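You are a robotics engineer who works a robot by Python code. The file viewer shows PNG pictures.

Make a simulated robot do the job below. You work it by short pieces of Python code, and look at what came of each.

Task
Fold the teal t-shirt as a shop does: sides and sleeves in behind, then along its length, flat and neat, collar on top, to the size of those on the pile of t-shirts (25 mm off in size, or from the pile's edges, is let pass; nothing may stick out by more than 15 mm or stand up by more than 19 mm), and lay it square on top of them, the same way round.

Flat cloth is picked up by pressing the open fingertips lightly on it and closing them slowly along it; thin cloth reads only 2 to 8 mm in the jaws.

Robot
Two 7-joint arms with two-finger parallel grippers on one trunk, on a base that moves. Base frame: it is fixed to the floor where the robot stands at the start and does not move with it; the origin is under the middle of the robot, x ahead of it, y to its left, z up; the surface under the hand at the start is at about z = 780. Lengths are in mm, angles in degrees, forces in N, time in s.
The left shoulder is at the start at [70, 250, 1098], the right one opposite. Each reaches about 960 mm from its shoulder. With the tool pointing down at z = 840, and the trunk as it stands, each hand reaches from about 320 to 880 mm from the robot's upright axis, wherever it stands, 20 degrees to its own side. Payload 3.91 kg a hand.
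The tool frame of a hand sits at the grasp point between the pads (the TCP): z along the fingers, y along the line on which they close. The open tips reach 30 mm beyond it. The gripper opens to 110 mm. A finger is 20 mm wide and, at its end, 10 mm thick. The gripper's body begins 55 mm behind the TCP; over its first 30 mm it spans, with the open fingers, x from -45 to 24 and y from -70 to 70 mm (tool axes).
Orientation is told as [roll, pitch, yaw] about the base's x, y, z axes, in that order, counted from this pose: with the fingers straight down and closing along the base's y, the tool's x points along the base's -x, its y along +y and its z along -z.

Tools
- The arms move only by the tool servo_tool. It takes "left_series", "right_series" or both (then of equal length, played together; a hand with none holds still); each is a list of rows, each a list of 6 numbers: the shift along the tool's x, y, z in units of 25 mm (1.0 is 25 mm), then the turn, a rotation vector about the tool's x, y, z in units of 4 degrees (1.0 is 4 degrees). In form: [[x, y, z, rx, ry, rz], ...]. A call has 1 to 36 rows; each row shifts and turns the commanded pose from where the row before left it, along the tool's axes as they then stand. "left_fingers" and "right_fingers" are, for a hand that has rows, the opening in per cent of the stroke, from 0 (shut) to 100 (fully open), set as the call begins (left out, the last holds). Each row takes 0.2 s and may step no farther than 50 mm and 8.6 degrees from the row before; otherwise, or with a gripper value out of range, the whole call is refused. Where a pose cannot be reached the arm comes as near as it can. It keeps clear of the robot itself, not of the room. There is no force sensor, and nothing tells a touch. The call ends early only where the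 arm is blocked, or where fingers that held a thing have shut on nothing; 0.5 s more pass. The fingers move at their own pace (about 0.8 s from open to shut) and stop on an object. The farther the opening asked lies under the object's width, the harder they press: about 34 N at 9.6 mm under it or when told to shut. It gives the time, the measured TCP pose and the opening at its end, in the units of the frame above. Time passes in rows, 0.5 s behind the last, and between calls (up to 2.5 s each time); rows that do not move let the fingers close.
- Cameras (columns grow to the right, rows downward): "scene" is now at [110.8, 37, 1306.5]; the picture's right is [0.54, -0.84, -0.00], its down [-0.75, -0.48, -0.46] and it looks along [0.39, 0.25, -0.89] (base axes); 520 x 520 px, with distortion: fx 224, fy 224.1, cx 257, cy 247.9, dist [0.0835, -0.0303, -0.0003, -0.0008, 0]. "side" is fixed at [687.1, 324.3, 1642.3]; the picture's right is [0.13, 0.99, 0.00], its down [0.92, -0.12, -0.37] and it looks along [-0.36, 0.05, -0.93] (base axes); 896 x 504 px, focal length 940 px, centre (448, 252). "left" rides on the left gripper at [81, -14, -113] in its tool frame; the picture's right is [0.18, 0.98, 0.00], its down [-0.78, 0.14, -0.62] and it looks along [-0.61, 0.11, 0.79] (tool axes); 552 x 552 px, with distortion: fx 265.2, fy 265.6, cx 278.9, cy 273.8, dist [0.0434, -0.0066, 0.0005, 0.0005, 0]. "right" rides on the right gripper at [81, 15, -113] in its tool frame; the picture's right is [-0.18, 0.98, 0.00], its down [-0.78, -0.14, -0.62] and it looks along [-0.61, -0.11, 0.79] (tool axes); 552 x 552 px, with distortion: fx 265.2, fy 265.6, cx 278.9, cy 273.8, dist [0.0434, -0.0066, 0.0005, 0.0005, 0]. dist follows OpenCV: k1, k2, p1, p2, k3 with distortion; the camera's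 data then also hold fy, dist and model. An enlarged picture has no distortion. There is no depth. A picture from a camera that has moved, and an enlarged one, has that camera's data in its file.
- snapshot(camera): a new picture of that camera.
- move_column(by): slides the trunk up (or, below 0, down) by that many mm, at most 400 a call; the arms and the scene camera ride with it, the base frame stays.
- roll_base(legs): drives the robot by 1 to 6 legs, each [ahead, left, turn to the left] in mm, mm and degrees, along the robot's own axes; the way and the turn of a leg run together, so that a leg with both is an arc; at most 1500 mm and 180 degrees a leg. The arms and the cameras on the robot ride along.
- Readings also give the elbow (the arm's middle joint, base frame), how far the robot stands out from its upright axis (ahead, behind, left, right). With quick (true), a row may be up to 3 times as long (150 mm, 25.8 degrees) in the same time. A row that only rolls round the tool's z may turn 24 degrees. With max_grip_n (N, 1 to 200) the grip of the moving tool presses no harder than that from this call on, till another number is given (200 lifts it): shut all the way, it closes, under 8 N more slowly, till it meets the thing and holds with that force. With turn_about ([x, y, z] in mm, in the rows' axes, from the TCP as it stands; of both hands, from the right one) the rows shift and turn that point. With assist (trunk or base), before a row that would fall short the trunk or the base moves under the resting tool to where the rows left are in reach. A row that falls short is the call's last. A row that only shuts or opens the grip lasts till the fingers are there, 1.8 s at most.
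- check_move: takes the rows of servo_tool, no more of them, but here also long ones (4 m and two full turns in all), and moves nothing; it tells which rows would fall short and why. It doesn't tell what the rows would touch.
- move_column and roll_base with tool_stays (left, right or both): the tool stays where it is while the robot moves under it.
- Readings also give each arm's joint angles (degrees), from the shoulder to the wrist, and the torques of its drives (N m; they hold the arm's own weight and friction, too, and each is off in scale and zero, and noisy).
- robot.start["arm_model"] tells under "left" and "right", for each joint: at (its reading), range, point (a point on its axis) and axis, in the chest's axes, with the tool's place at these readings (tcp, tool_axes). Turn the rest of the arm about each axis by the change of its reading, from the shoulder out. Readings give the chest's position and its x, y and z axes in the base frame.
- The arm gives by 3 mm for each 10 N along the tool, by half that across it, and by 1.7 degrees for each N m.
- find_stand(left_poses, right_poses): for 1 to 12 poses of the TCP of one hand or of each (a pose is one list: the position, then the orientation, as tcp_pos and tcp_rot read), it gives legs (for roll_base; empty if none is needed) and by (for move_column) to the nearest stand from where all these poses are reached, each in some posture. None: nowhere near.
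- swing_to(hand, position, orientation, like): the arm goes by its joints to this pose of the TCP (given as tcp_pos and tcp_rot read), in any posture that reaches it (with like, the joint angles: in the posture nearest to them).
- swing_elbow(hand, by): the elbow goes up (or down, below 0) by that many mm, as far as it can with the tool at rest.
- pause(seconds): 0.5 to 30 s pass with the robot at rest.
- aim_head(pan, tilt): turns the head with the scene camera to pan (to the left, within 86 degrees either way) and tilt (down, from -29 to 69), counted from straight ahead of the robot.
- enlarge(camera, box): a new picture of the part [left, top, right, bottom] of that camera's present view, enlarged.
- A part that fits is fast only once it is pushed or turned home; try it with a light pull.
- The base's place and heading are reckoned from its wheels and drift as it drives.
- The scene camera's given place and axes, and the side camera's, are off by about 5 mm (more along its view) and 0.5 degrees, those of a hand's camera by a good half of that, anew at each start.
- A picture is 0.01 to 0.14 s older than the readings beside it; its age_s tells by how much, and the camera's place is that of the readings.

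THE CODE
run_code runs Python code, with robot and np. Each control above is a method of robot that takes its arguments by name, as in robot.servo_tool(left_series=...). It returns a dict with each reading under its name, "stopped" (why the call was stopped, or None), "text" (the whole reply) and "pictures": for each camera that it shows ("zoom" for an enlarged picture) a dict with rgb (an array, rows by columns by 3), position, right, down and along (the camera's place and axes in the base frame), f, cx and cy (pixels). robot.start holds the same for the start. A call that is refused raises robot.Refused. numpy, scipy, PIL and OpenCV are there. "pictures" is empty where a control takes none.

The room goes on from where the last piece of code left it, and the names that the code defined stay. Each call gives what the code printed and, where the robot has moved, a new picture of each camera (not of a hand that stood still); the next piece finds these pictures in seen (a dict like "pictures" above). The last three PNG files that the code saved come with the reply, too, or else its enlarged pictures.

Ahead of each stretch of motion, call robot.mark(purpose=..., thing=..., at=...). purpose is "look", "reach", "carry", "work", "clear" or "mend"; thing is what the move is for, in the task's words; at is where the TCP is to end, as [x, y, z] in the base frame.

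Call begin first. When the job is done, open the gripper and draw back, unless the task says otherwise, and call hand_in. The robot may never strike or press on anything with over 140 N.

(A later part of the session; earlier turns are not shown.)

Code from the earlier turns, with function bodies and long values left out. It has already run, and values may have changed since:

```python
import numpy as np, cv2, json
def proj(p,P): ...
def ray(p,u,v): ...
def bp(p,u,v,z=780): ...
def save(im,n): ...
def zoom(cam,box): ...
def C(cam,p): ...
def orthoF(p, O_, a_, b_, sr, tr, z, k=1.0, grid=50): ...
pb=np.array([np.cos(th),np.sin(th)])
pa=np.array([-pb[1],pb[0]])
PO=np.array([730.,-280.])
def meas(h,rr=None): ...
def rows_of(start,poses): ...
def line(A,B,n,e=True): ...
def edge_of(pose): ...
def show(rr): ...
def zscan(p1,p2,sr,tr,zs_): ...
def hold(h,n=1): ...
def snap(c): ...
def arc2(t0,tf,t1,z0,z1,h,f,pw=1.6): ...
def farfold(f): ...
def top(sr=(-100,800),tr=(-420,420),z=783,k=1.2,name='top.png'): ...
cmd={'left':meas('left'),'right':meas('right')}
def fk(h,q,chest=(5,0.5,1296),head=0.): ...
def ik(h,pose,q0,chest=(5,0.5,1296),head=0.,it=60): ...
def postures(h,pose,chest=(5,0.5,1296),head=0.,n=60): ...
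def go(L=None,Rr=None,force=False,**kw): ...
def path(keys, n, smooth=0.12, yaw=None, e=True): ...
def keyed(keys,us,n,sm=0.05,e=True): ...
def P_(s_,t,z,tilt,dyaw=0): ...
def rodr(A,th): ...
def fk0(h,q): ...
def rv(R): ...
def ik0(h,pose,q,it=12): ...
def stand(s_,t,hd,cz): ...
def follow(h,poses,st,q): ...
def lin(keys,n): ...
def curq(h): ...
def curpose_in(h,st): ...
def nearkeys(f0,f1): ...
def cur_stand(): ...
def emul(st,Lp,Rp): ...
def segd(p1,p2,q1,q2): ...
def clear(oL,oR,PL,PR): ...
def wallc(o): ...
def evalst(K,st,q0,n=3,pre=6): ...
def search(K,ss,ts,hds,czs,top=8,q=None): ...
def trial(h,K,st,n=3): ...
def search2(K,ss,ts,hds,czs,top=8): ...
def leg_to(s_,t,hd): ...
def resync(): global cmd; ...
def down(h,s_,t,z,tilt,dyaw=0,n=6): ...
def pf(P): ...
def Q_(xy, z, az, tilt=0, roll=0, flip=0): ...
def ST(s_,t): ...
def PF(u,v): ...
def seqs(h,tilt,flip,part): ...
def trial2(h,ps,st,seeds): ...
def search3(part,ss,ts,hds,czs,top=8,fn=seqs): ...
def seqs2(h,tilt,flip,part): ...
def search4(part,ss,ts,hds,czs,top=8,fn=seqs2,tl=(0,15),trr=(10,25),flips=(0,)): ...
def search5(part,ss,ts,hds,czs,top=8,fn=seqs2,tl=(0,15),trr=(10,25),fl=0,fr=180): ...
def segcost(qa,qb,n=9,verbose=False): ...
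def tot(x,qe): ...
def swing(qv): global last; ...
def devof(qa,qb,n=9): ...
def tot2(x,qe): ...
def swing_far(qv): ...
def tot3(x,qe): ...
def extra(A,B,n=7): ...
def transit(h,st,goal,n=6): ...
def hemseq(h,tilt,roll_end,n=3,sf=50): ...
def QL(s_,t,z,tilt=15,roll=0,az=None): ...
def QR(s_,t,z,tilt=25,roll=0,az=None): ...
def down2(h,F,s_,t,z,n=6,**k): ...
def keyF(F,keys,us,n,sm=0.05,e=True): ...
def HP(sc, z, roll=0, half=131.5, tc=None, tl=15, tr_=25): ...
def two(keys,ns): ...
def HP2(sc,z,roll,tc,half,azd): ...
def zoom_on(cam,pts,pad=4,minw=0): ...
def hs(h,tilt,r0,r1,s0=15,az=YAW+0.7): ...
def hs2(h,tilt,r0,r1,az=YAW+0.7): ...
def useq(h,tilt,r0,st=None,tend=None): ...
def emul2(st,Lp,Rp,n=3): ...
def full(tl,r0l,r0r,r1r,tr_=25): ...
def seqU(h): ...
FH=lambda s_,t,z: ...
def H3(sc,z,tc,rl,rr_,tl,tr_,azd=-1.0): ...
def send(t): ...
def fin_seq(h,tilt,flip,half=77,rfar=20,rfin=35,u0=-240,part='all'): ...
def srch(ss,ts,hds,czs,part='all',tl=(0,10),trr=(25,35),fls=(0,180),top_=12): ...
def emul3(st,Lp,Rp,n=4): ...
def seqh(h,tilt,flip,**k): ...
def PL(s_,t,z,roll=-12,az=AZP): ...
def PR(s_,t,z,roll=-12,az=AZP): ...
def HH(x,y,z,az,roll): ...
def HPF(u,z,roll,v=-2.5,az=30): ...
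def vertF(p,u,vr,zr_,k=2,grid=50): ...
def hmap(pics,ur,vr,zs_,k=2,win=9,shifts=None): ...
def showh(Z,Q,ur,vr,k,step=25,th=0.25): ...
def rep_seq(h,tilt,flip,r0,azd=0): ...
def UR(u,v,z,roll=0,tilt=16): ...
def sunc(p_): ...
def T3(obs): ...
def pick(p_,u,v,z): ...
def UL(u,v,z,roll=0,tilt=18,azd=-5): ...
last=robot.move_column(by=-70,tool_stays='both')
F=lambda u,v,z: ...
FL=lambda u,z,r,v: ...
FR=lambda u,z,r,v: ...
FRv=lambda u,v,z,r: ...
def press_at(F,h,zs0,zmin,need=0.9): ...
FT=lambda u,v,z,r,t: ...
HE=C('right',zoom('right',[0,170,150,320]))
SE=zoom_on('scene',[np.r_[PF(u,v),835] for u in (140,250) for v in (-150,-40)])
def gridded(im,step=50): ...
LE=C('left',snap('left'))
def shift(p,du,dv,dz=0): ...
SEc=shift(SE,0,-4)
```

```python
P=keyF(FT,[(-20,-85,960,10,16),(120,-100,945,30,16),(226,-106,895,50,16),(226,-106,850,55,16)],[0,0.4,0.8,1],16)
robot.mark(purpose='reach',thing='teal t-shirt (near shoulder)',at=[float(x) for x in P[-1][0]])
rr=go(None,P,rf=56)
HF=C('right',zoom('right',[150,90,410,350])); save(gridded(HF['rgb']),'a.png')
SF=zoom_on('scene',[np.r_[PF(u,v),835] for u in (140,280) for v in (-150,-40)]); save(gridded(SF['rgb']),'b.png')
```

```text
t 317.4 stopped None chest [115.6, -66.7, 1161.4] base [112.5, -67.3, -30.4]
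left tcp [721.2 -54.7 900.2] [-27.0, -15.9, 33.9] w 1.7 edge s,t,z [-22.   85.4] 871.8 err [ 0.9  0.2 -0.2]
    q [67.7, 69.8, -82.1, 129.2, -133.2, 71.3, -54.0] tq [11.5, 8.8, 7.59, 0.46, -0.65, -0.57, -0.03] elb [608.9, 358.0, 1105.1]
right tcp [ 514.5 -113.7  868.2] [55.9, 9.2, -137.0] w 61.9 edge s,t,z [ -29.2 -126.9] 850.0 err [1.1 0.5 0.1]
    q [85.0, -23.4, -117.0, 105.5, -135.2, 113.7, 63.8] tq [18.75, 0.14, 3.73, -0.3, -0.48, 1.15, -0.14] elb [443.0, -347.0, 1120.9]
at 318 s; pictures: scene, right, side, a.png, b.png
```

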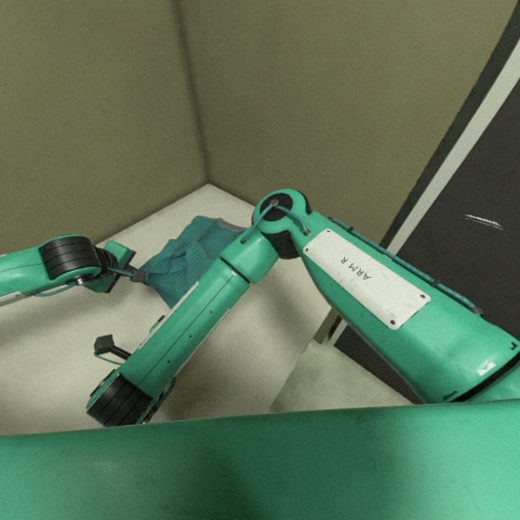

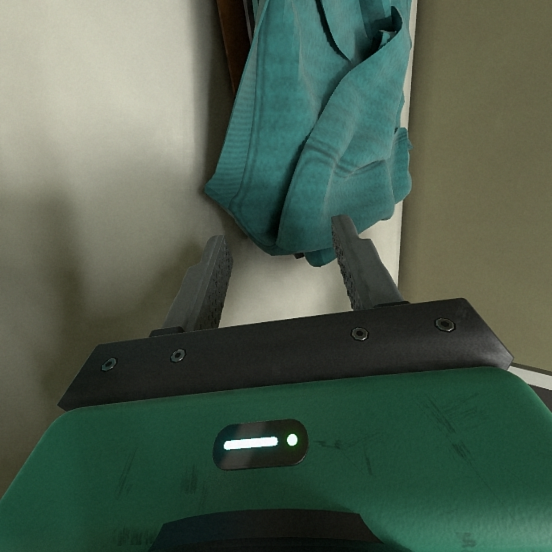

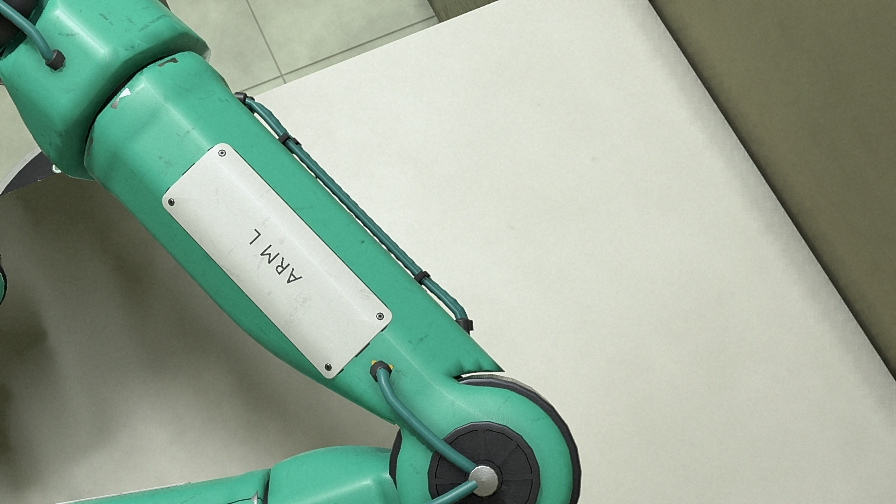

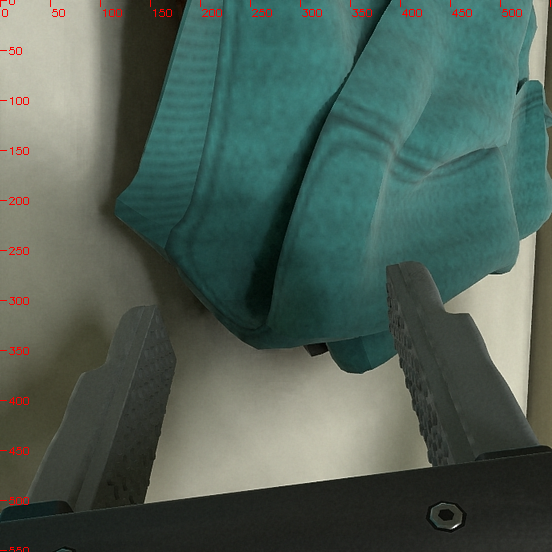

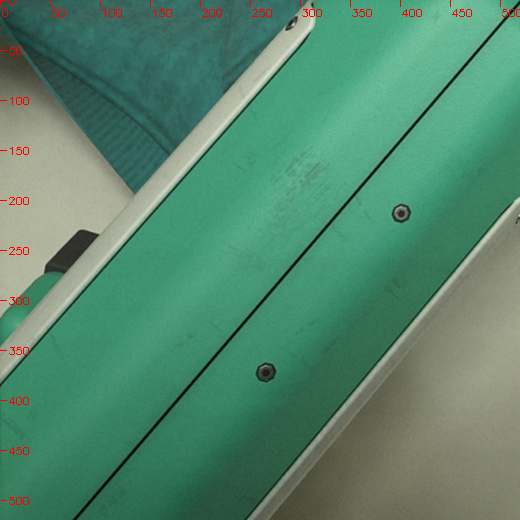

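```python
for nm,f,h,s in [('seam top',(335,105),(203,182),(193,118)),('collar tip',(116,211),(115,239),(146,328)),('corner',(258,348),(141,413),(262,326)),('flap seam end',(266,327),(165,368),(247,312)),('collar base',(166,251),(160,285),(200,318))]:
    print(nm,T3([(HF,*f),(HE,*h)]),T3([(HF,*f),(SEc,*s)]))
```

```text
seam top (array([172.9, -43.7, 844.2]), array([1.7, 1.7])) (array([167.4, -42.5, 839.7]), array([1.3, 1.3]))
collar tip (array([234.1, -59.6, 797.6]), array([1.3, 1.3])) (array([230. , -59.8, 795.4]), array([2.2, 2.2]))
corner (array([ 222.9, -106. ,  835.5]), array([2.8, 2.8])) (array([ 218.4, -111.1,  831.2]), array([0.6, 0.6]))
flap seam end (array([214.2, -98.6, 832.3]), array([6., 6.])) (array([ 217.2, -104.6,  834.8]), array([1.2, 1.2]))
collar base (array([223.6, -74.7, 804.2]), array([1.5, 1.5])) (array([218.7, -76.2, 799.9]), array([1.2, 1.2]))
at 318 s; pictures: none, as the robot has not moved
```

```python
P=keyF(FT,[(226,-106,850,55,16),(219,-106,838,55,16),(190,-106,824,55,16),(188,-106,838,55,16),(189,-106,862,55,16)],[0,0.16,0.52,0.72,1],12,sm=0.03)
rr=go(None,P)
HF=C('right',zoom('right',[150,110,410,370])); save(gridded(HF['rgb']),'a.png')
```

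```text
t 320.6 stopped None chest [115.6, -66.9, 1161.3] base [112.5, -67.3, -30.4]
left tcp [721.2 -54.8 899.9] [-27.0, -15.9, 33.9] w 1.7 edge s,t,z [-22.1  85.4] 871.5 err [ 0.9  0.1 -0.5]
    q [67.6, 69.8, -82.2, 129.2, -133.2, 71.2, -54.0] tq [12.21, 9.01, 7.65, 0.27, -0.54, -0.47, -0.08] elb [609.3, 359.0, 1105.0]
right tcp [ 532.6 -146.3  879.9] [55.8, 9.2, -137.0] w 61.9 edge s,t,z [ -65.6 -119.2] 861.7 err [ 0.7 -0.1 -0.2]
    q [88.1, -18.9, -116.5, 107.5, -135.5, 110.7, 61.9] tq [21.36, 0.89, 3.83, -0.29, -0.39, 1.25, -0.11] elb [441.0, -378.9, 1141.0]
at 321 s; pictures: scene, right, side, a.png
```

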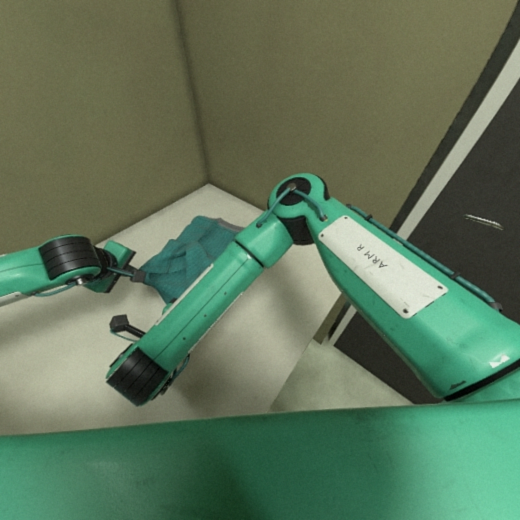

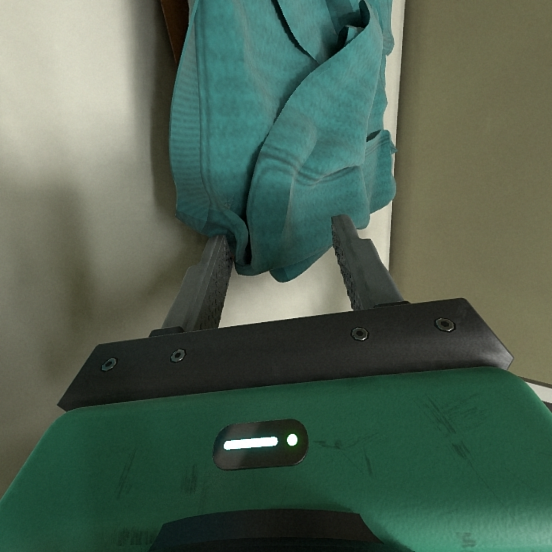

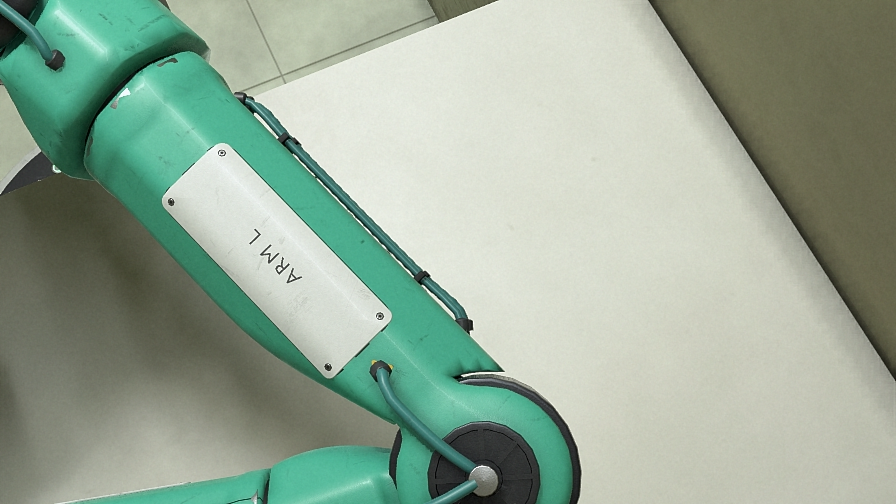

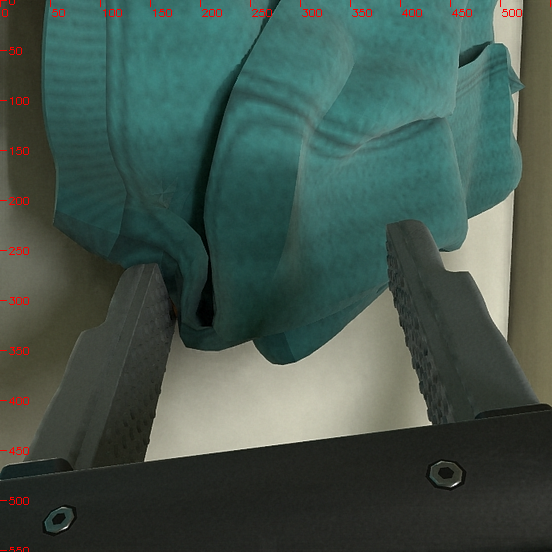

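```python
HG=C('right',zoom('right',[185,200,285,300])); im=np.clip((HG['rgb']/255.)**0.6*255,0,255).astype(np.uint8)
# overlay of lower finger's inner face outline
p,R=meas('right',last)
def tool2w(x,y,z): return p+R@np.array([x,y,z])
sy=-1 if (R[2,1]>0) else 1
im=gridded(im)
for zz in (30,20,10):
    uv=proj(HG,np.array([tool2w(x,sy*31,zz) for x in (-10,10)])); cv2.line(im,tuple(int(t) for t in uv[0]),tuple(int(t) for t in uv[1]),(255,255,0),1)
save(im,'a.png')
```

```text
at 321 s; pictures: a.png
```

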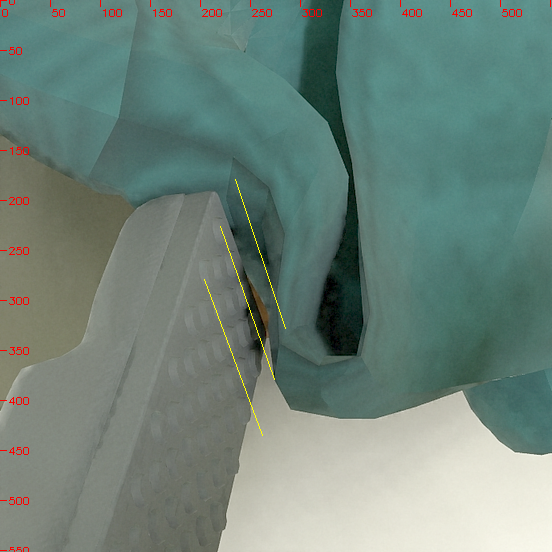

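```python
def bpv(p_,x,y,v):
    d=ray(p_,x,y); t=(v-pf(p_['position'])[1])/(d[:2]@pb); return p_['position']+t*d
for nm,(x,y) in [('corner',(292,408)),('corner2',(368,418)),('wave top',(232,158)),('wave2',(283,225)),('collar base',(92,180)),('tip far',(215,192)),('tip near',(268,345))]:
    for v in (-85,-95,-105,-110,-115):
        X=bpv(HG,x,y,v); print(nm,v,np.round(np.r_[pf(X)[0],X[2]]),'tool',np.round(R.T@(X-p),1))
print(sy)
```

```text
corner -85 [261. 902.] tool [ 32.4  -9.  -44.1]
corner -95 [244. 880.] tool [ 15.3 -16.7 -20.6]
corner -105 [226. 858.] tool [ -1.8 -24.5   2.8]
corner -110 [217. 847.] tool [-10.3 -28.4  14.6]
corner -115 [208. 836.] tool [-18.9 -32.3  26.3]
corner2 -85 [261. 908.] tool [ 33.3  -3.9 -47.3]
corner2 -95 [244. 888.] tool [ 16.6  -9.9 -25. ]
corner2 -105 [226. 868.] tool [ -0.2 -15.9  -2.7]
corner2 -110 [217. 858.] tool [ -8.6 -18.9   8.5]
corner2 -115 [208. 848.] tool [-17.  -21.9  19.7]
wave top -85 [207. 834.] tool [  9.4 -32.6  36.6]
wave top -95 [170. 789.] tool [-15.7 -48.6  88. ]
wave top -105 [133. 743.] tool [-40.8 -64.6 139.5]
wave top -110 [115. 720.] tool [-53.3 -72.6 165.2]
wave top -115 [ 96. 698.] tool [-65.8 -80.6 190.9]
wave2 -85 [229. 867.] tool [ 19.5 -19.1   1. ]
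wave2 -95 [200. 833.] tool [ -2.  -30.4  40.1]
wave2 -105 [171. 798.] tool [-23.6 -41.7  79.2]
wave2 -110 [157. 781.] tool [-34.3 -47.3  98.7]
wave2 -115 [142. 764.] tool [-45.1 -53.  118.3]
collar base -85 [216. 820.] tool [  9.1 -49.6  37.4]
collar base -95 [182. 770.] tool [-16.1 -71.4  89.2]
collar base -105 [148. 719.] tool [-41.3 -93.3 140.9]
collar base -110 [132. 694.] tool [ -53.8 -104.2  166.8]
collar base -115 [115. 668.] tool [ -66.4 -115.1  192.7]
tip far -85 [220. 847.] tool [ 14.2 -30.3  19.7]
tip far -95 [187. 805.] tool [ -9.2 -45.4  65.3]
tip far -105 [155. 764.] tool [-32.6 -60.6 110.9]
tip far -110 [139. 743.] tool [-44.3 -68.1 133.7]
tip far -115 [123. 722.] tool [-56.  -75.7 156.5]
tip near -85 [254. 891.] tool [ 28.9 -13.1 -31.9]
tip near -95 [233. 866.] tool [ 10.6 -22.4  -4.1]
tip near -105 [212. 840.] tool [ -7.7 -31.6  23.6]
tip near -110 [202. 827.] tool [-16.9 -36.2  37.4]
tip near -115 [192. 814.] tool [-26.  -40.8  51.3]
-1
at 321 s; pictures: none, as the robot has not moved
```

```python
go(None,line(cmd['right'],UR(195,-112,850,55),3,False),rf=28,quiet=True)
rr=go(None,line(cmd['right'],UR(203,-112,840,55),3,False)+[UR(203,-112,840,55)]*3,rf=0,max_grip_n=20)
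HG=C('right',zoom('right',[200,170,350,320])); save(np.clip((HG['rgb']/255.)**0.7*255,0,255).astype(np.uint8),'a.png')
```

```text
t 323.6 stopped None chest [115.6, -66.8, 1161.3] base [112.5, -67.3, -30.4]
left tcp [721.2 -54.8 899.9] [-27.0, -15.9, 33.9] w 1.7 edge s,t,z [-22.1  85.4] 871.5 err [ 0.9  0.1 -0.5]
    q [67.6, 69.8, -82.2, 129.2, -133.2, 71.3, -54.0] tq [11.97, 9.13, 7.51, 0.71, -0.62, -0.48, -0.08] elb [609.2, 357.9, 1104.8]
right tcp [ 521.  -137.1  858.3] [56.1, 9.0, -136.9] w 3.1 edge s,t,z [ -53.5 -127.6] 840.2 err [1.3 0.  0.2]
    q [85.7, -20.9, -119.0, 106.4, -136.3, 111.4, 63.9] tq [19.97, 0.48, 3.92, 0.17, -0.43, 1.08, -0.07] elb [441.9, -365.1, 1124.0]
at 324 s; pictures: scene, right, side, a.png
```

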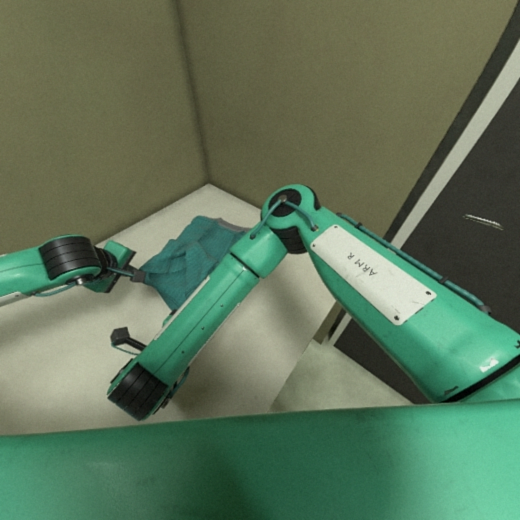

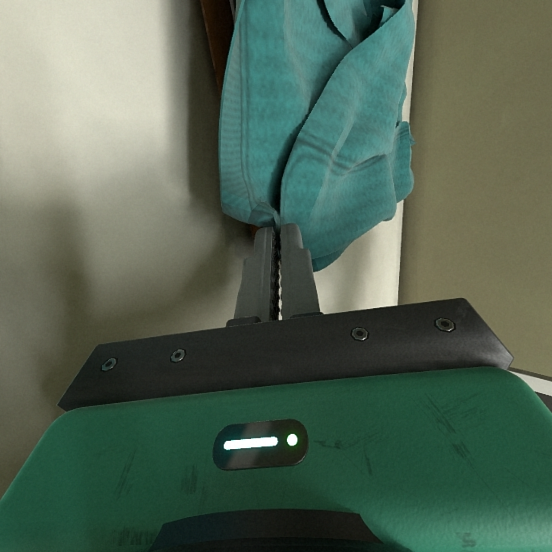

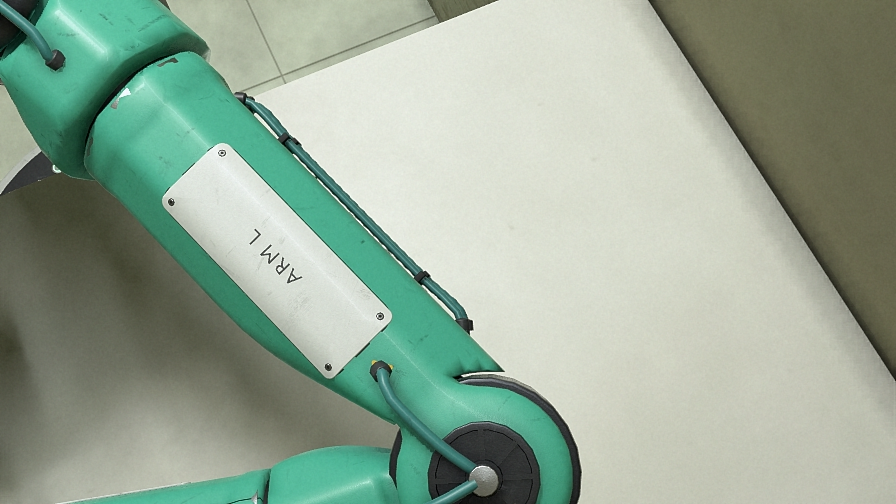

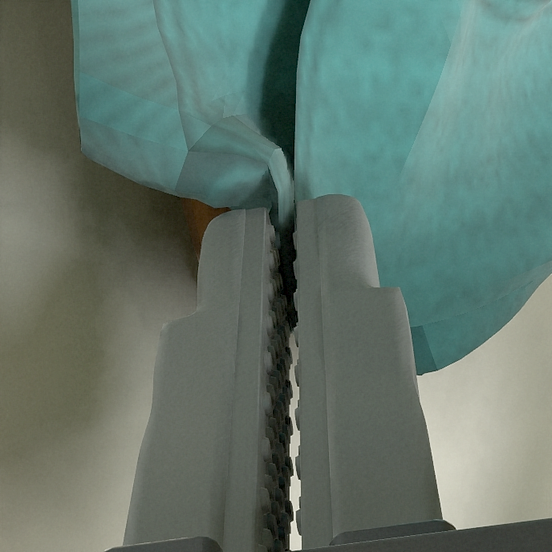

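```python
us=[0,0.13,0.5,0.87,1]
kL=[(186,103,872,26,-4),(170,104,892,24,-4),(25,105,990,14,-4),(-112,106,888,4,-5),(-138,106,858,2,-6)]
kR=[(203,-112,840,55,16),(176,-122,890,46,16),(22,-130,990,18,16),(-112,-133,886,0,16),(-136,-133,856,-4,16)]
FL2=lambda u,v,z,r,az: UL(u,v,z,r,18,az)
Lp=keyF(FL2,kL,us,26,sm=0.06); Rp=keyF(FT,kR,us,26,sm=0.06)
print(go(Lp+line(Lp[-1],UL(-155,106,832,0,18,-7),3),Rp+line(Rp[-1],UR(-153,-133,830,-8),3),check=True))
st=cur_stand()
o=follow('right',Rp+line(Rp[-1],UR(-153,-133,830,-8),3),st,curq('right')); print([round(wallc([x])) for x in o])
o=follow('left',Lp,st,curq('left')); print([round(wallc([x])) for x in o])
print([round(float(np.linalg.norm(edge_of(l)-edge_of(r)))) for l,r in zip(Lp,Rp)])
```

```text
every row is in reach
[253, 241, 227, 211, 194, 174, 154, 135, 118, 102, 89, 79, 71, 65, 60, 57, 55, 53, 53, 53, 54, 55, 56, 57, 58, 59, 61, 64, 60]
[204, 202, 201, 198, 195, 191, 186, 182, 180, 178, 177, 178, 180, 183, 188, 193, 200, 208, 217, 224, 209, 197, 187, 180, 174, 168]
[219, 220, 222, 224, 226, 227, 228, 229, 230, 232, 233, 234, 235, 236, 236, 237, 237, 238, 238, 238, 239, 239, 239, 239, 239, 239]
at 324 s; pictures: scene, side
```

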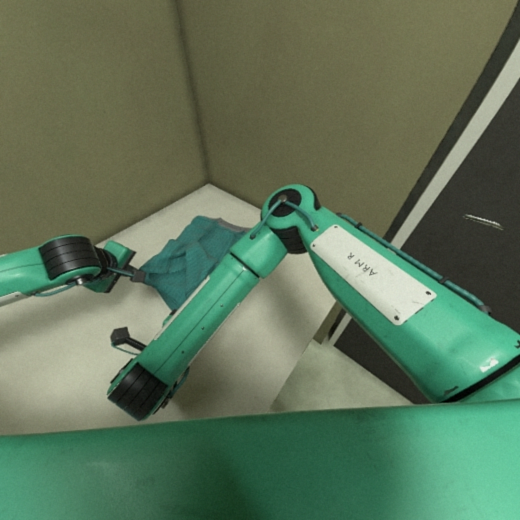

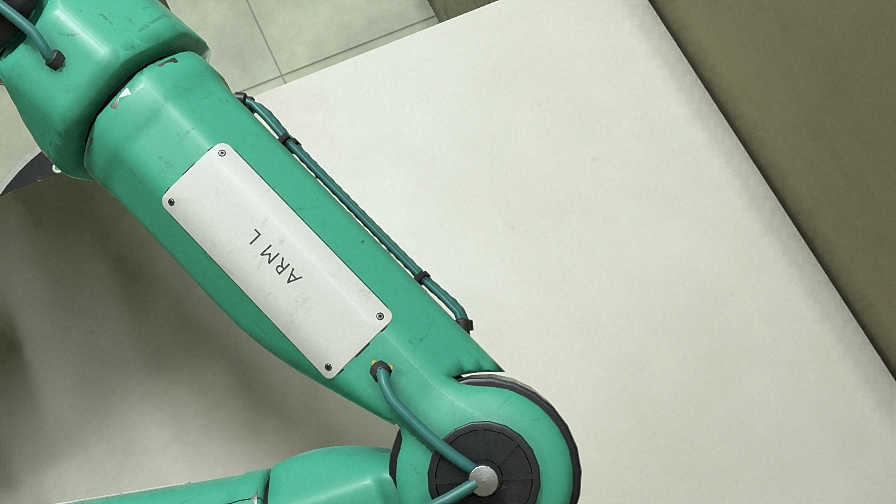

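```python
kL=[(186,103,872,26,-4),(170,103,892,24,-4),(40,102,982,15,-4),(10,102,985,13,-4)]
kR=[(203,-112,840,55,16),(176,-119,890,46,16),(38,-126,982,20,16),(8,-127,985,16,16)]
us=[0,0.22,0.87,1]
Lp=keyF(FL2,kL,us,14,sm=0.08); Rp=keyF(FT,kR,us,14,sm=0.08)
robot.mark(purpose='work',thing='teal t-shirt (collar end folded forward)',at=[float(x) for x in UR(-150,-131,832)[0]])
rr=go(Lp,Rp,max_grip_n=200)
SF=zoom_on('scene',[np.r_[PF(u,v),z] for u in (-180,200) for v in (-170,170) for z in (820,980)]); save(SF['rgb'],'a.png')
```

```text
t 326.9 stopped None chest [116.2, -69.1, 1163.0] base [112.5, -67.3, -30.4]
left tcp [ 810.6 -214.3 1015.1] [-13.7, -17.5, 30.1] w 1.7 edge s,t,z [-194.3  122.8] 984.3 err [ 0.2 -0.5 -0.7]
    q [85.4, 40.2, -79.0, 97.2, -114.3, 93.1, -67.5] tq [22.49, 4.11, 9.22, -1.18, -0.48, -0.44, -0.1] elb [694.0, 163.0, 1141.0]
right tcp [ 612.8 -328.6 1015.5] [16.6, 15.3, -145.6] w 3.1 edge s,t,z [-246.8 -100.1] 985.1 err [-0.  -0.2  0.1]
    q [96.2, 19.2, -92.3, 106.6, -106.1, 81.1, 26.9] tq [28.54, 1.08, 4.89, -2.24, -0.36, 0.28, -0.05] elb [319.0, -607.8, 1204.0]
at 327 s; pictures: scene, right, left, side, a.png
```

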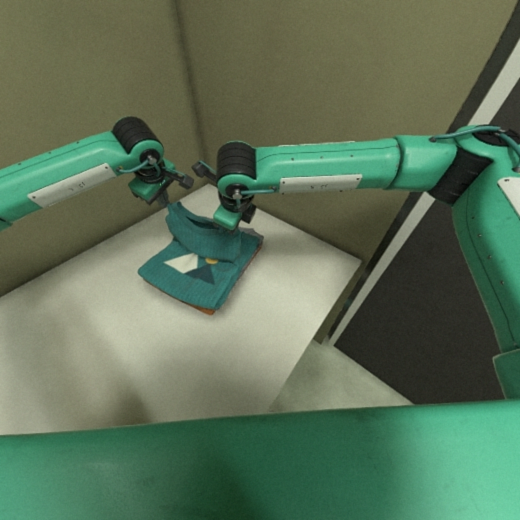

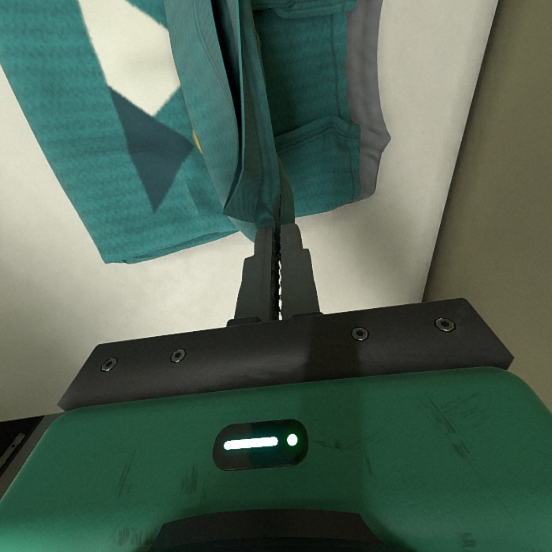

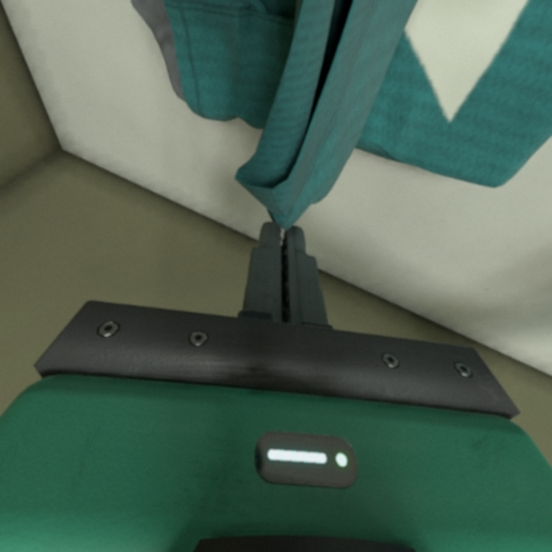

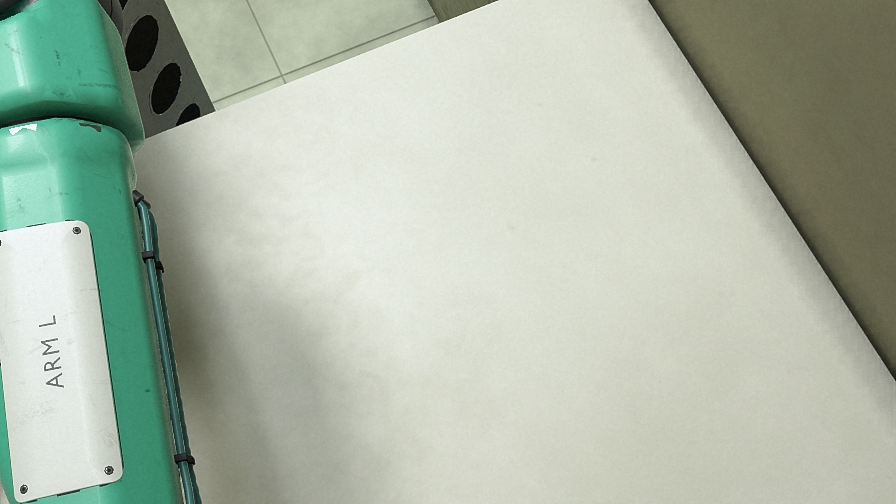

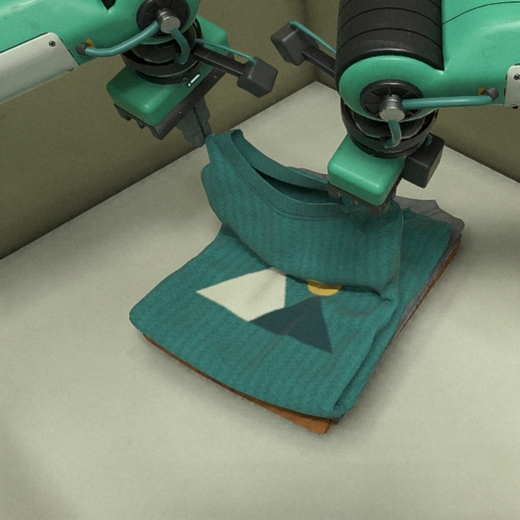

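```python
kL=[(10,102,985,13,-4),(-30,103,966,10,-4),(-112,105,888,4,-5),(-140,105,856,1,-6)]
kR=[(8,-127,985,16,16),(-31,-129,965,11,16),(-112,-131,886,0,16),(-138,-132,854,-5,16)]
us=[0,0.22,0.8,1]
Lp=keyF(FL2,kL,us,13,sm=0.08); Rp=keyF(FT,kR,us,13,sm=0.08)
rr=go(Lp,Rp)
z2b=zoom_on('scene',[np.r_[PF(u,v),830] for u in (-220,210) for v in (-170,170)])
save(orthoF(z2b,PO,pa,pb,(-230,220),(-190,190),838,2.2,20),'a.png'); save(z2b['rgb'],'b.png')
```

```text
t 330.4 stopped None chest [116.4, -70.2, 1163.0] base [112.5, -67.3, -30.3]
left tcp [ 891.  -348.9  887.5] [-1.2, -18.0, 24.2] w 1.7 edge s,t,z [-340.1  159. ] 855.9 err [ 0.1 -0.8 -0.1]
    q [81.1, 10.6, -86.0, 46.5, -116.2, 84.6, -88.2] tq [28.48, 3.18, 6.4, -0.2, -0.53, -0.3, -0.04] elb [663.8, -37.1, 1103.1]
right tcp [ 686.9 -467.8  885.9] [-5.3, 16.0, -151.4] w 3.1 edge s,t,z [-390.5  -72.9] 854.4 err [-0.3 -0.6  0.4]
    q [80.7, 23.2, -88.8, 75.4, -90.4, 70.2, -8.8] tq [33.0, 1.58, 4.46, 0.17, -0.1, -0.02, -0.07] elb [296.1, -625.0, 1103.0]
at 330 s; pictures: scene, right, left, side, a.png, b.png
```

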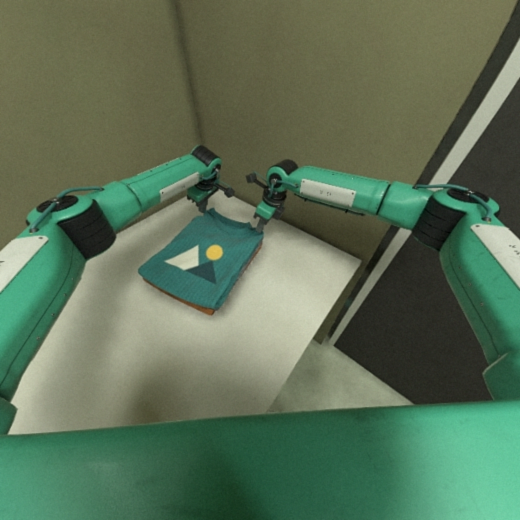

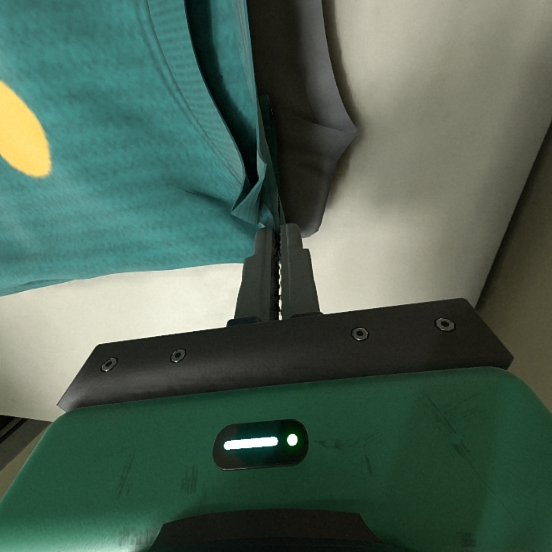

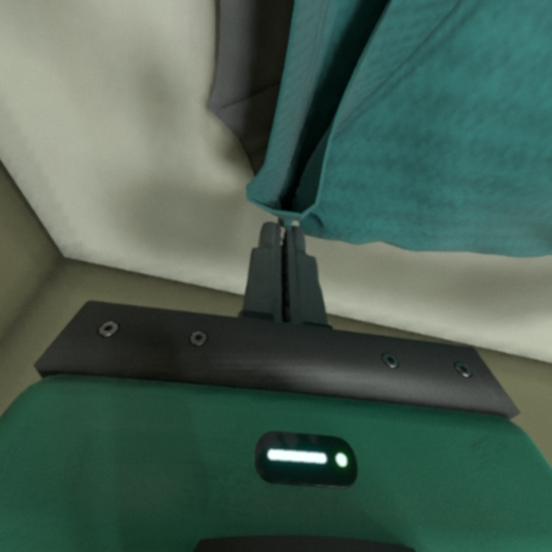

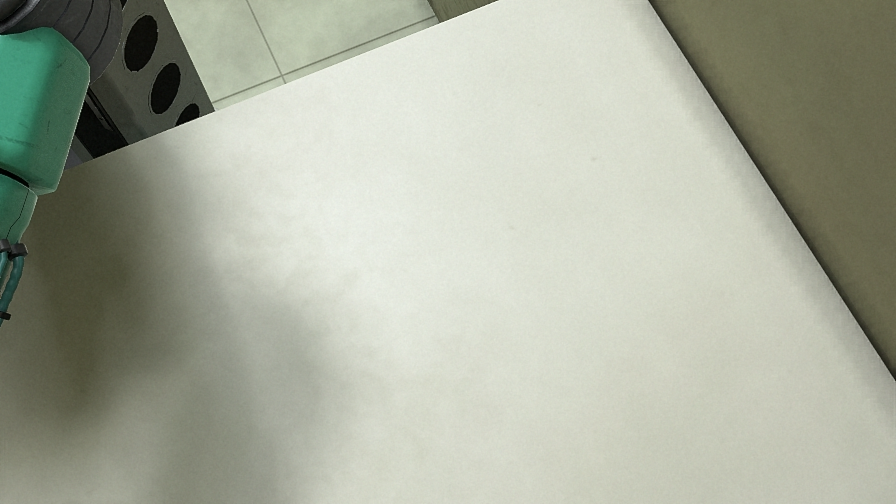

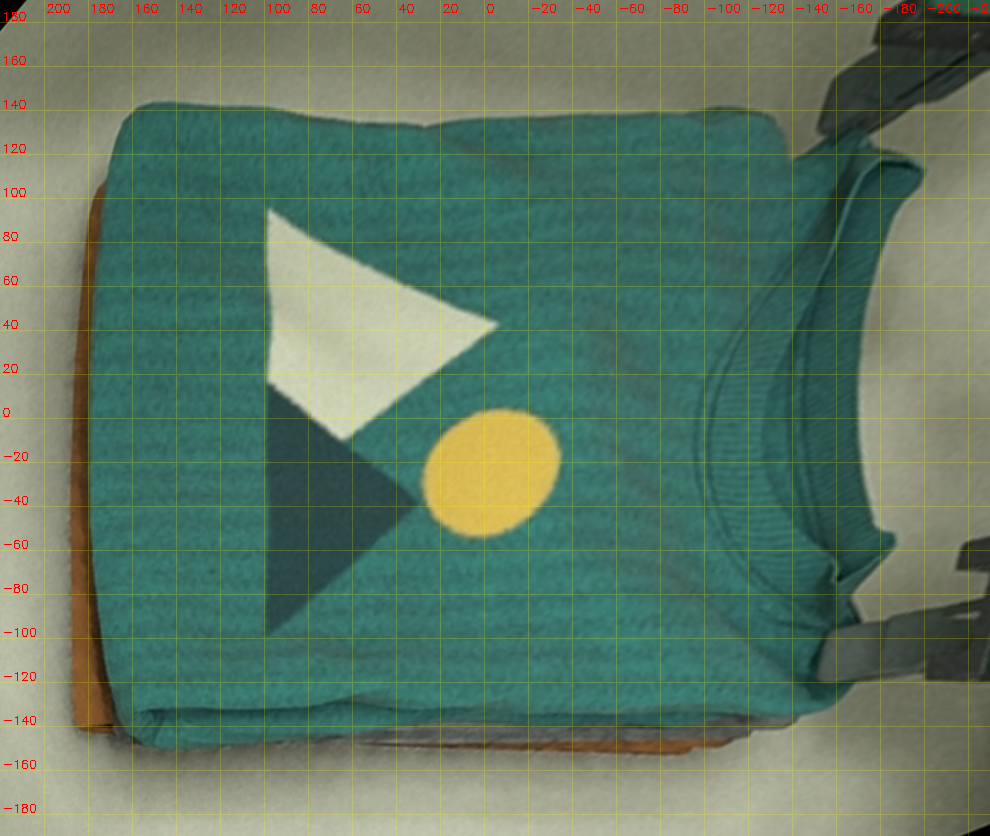

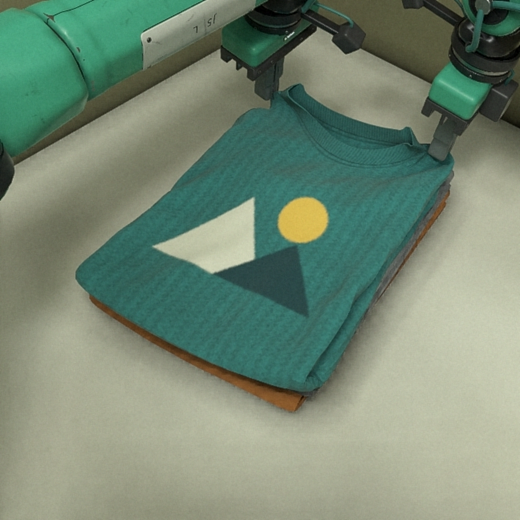

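```python
zl=C('left',zoom('left',[170,40,500,370])); zr=C('right',zoom('right',[90,50,400,360]))
save(np.hstack([zl['rgb'],zr['rgb']]),'a.png')
zs1=zoom_on('scene',[np.r_[PF(u,v),845] for u in (-190,-60) for v in (40,160)]); zs2=zoom_on('scene',[np.r_[PF(u,v),845] for u in (-190,-60) for v in (-160,-40)])
save(np.hstack([zs1['rgb'],zs2['rgb']]),'b.png')
i1=orthoF(C('left',snap('left')),PO,pa,pb,(-220,120),(-20,170),838,2.8,20); i2=orthoF(C('right',snap('right')),PO,pa,pb,(-220,120),(-170,20),838,2.8,20)
save(np.vstack([i1,i2]),'c.png'); print(pf(zl['position']),zl['position'][2],pf(zr['position']),zr['position'][2])
```

```text
[-141.9   -7.8] 969.64978 [-165.9  -83.7] 1014.37008
at 330 s; pictures: a.png, b.png, c.png
```

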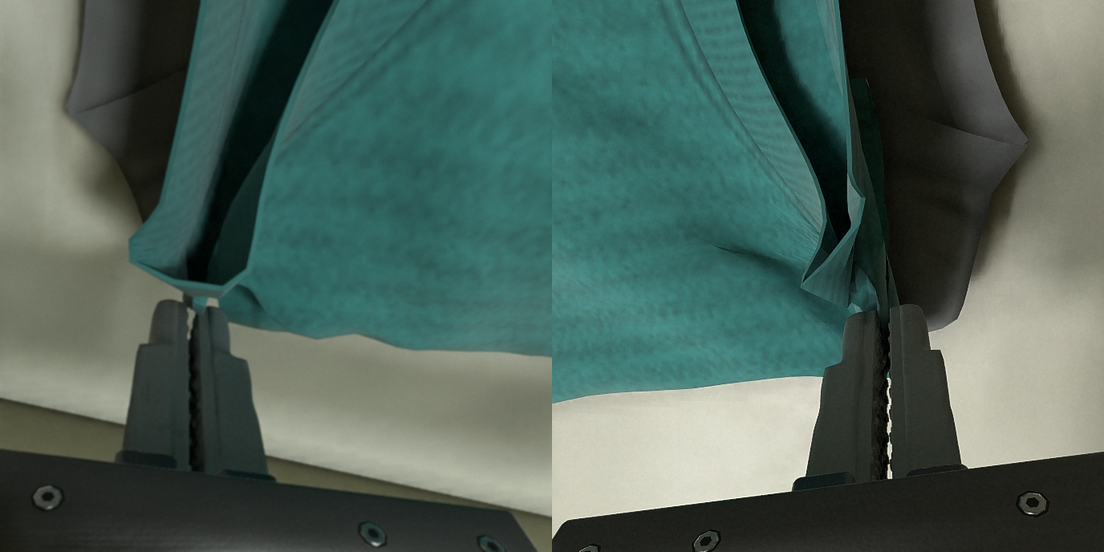

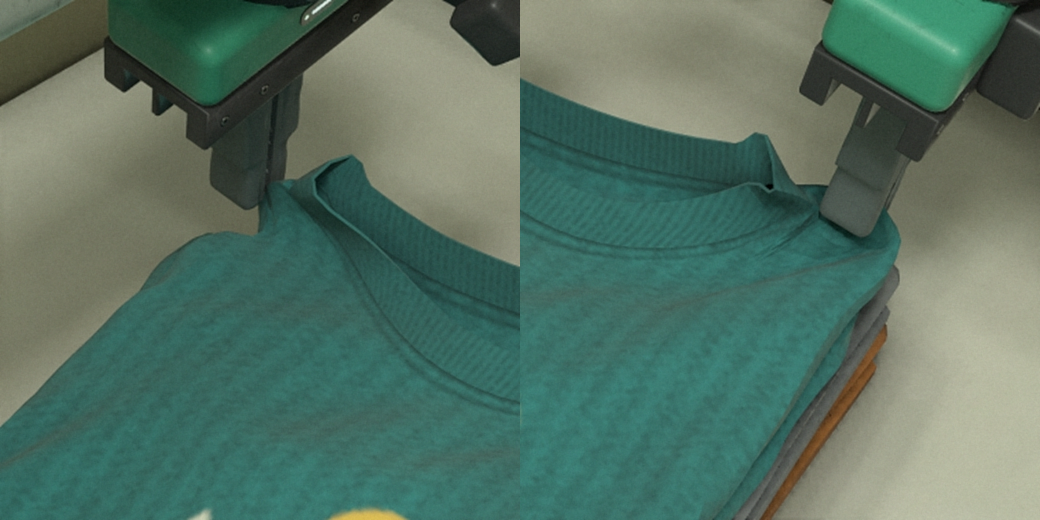

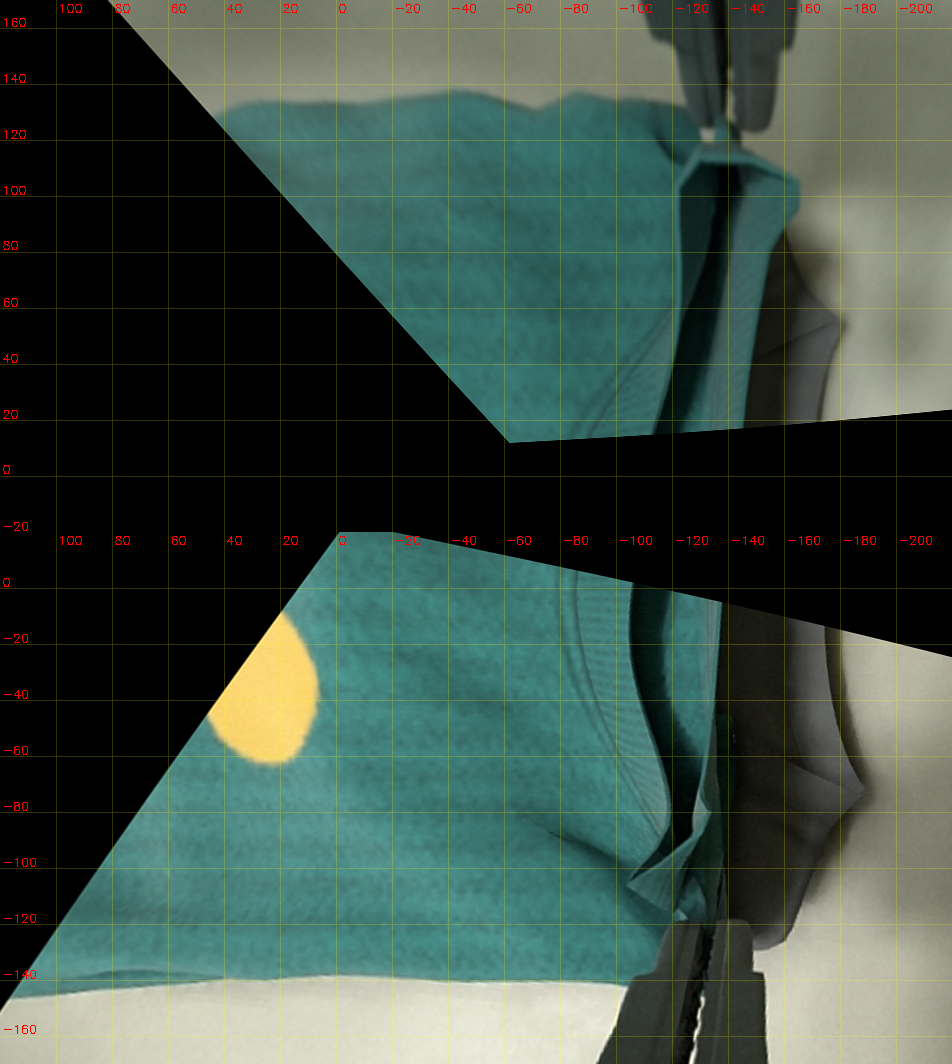

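```python
s1=shift(zs1,0,-4); s2=shift(zs2,0,-4)
print('far tip back',T3([(zl,130,250),(s1,352,156)]))
print('far tip front',T3([(zl,250,275),(s1,315,178)]))
print('far base',T3([(zl,203,297),(s1,280,182)]))
print('near tip back',T3([(zr,865-552,197),(s2,760-520,133)]))
print('near tip front',T3([(zr,803-552,287),(s2,770-520,186)]))
print('near base',T3([(zr,848-552,305),(s2,815-520,205)]))
for x,y in ((258,232),(200,236),(150,280)): print([np.round(pf(bp(s1,x,y,z))) for z in (830,838,846)])
for x,y in ((380,240),(368,205),(352,292)): print([np.round(pf(bp(s2,x,y,z))) for z in (830,838,846)])
```

```text
far tip back (array([-158.1,   70.6,  877.4]), array([2., 2.]))
far tip front (array([-128.3,   65.1,  889. ]), array([2.3, 2.3]))
far base (array([-137.9,   91.4,  870.9]), array([2.5, 2.5]))
near tip back (array([-142.7,  -82.1,  881.7]), array([1.6, 1.6]))
near tip front (array([-119.7, -100.6,  881.2]), array([0.3, 0.3]))
near base (array([-129.2, -111.6,  868.3]), array([1.8, 1.8]))
[array([-149.,  120.]), array([-141.,  113.]), array([-134.,  106.])]
[array([-136.,  140.]), array([-129.,  133.]), array([-121.,  125.])]
[array([-104.,  141.]), array([-98., 134.]), array([-91., 127.])]
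[array([-164., -133.]), array([-156., -136.]), array([-149., -140.])]
[array([-180., -120.]), array([-172., -124.]), array([-164., -127.])]
[array([-133., -136.]), array([-126., -139.]), array([-119., -142.])]
at 330 s; pictures: none, as the robot has not moved
```

```python
Lp=keyF(FL2,[(-140,105,856,1,-6),(-152,111,846,-3,-8),(-158,111,829,-5,-9)],[0,0.5,1],7,sm=0.15)
Rp=keyF(FT,[(-138,-132,854,-5,16),(-147,-125,845,-9,16),(-152,-125,831,-11,16)],[0,0.5,1],7,sm=0.15)
print(round(wallc(follow('right',Rp,cur_stand(),curq('right')))))
rr=go(Lp,Rp)
zl=C('left',zoom('left',[170,40,500,370])); zr=C('right',zoom('right',[90,50,400,360]))
save(np.hstack([zl['rgb'],zr['rgb']]),'a.png')
zs1=zoom_on('scene',[np.r_[PF(u,v),845] for u in (-200,-60) for v in (-160,160)]); save(zs1['rgb'],'b.png')
```

```text
52
t 332.5 stopped None chest [115.9, -70.3, 1163.0] base [112.5, -67.3, -30.4]
left tcp [ 907.8 -366.8  860.2] [5.2, -17.9, 19.2] w 1.7 edge s,t,z [-358.8  169.5] 828.7 err [ 1.5 -3.  -0.3]
    q [80.4, -3.2, -87.3, 18.8, -115.1, 81.6, -104.8] tq [27.88, 2.72, 3.78, -1.05, -0.4, -0.45, -0.04] elb [615.9, -121.1, 1098.0]
right tcp [ 701.2 -480.3  862.4] [-11.4, 15.8, -153.3] w 3.1 edge s,t,z [-403.5  -63.6] 831.4 err [-0.7 -1.6  0.4]
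    q [77.9, 20.3, -86.7, 65.5, -85.0, 71.7, -16.3] tq [32.22, 1.6, 3.84, -0.04, -0.03, 0.21, -0.14] elb [308.1, -610.0, 1084.8]
at 333 s; pictures: scene, right, left, side, a.png, b.png
```

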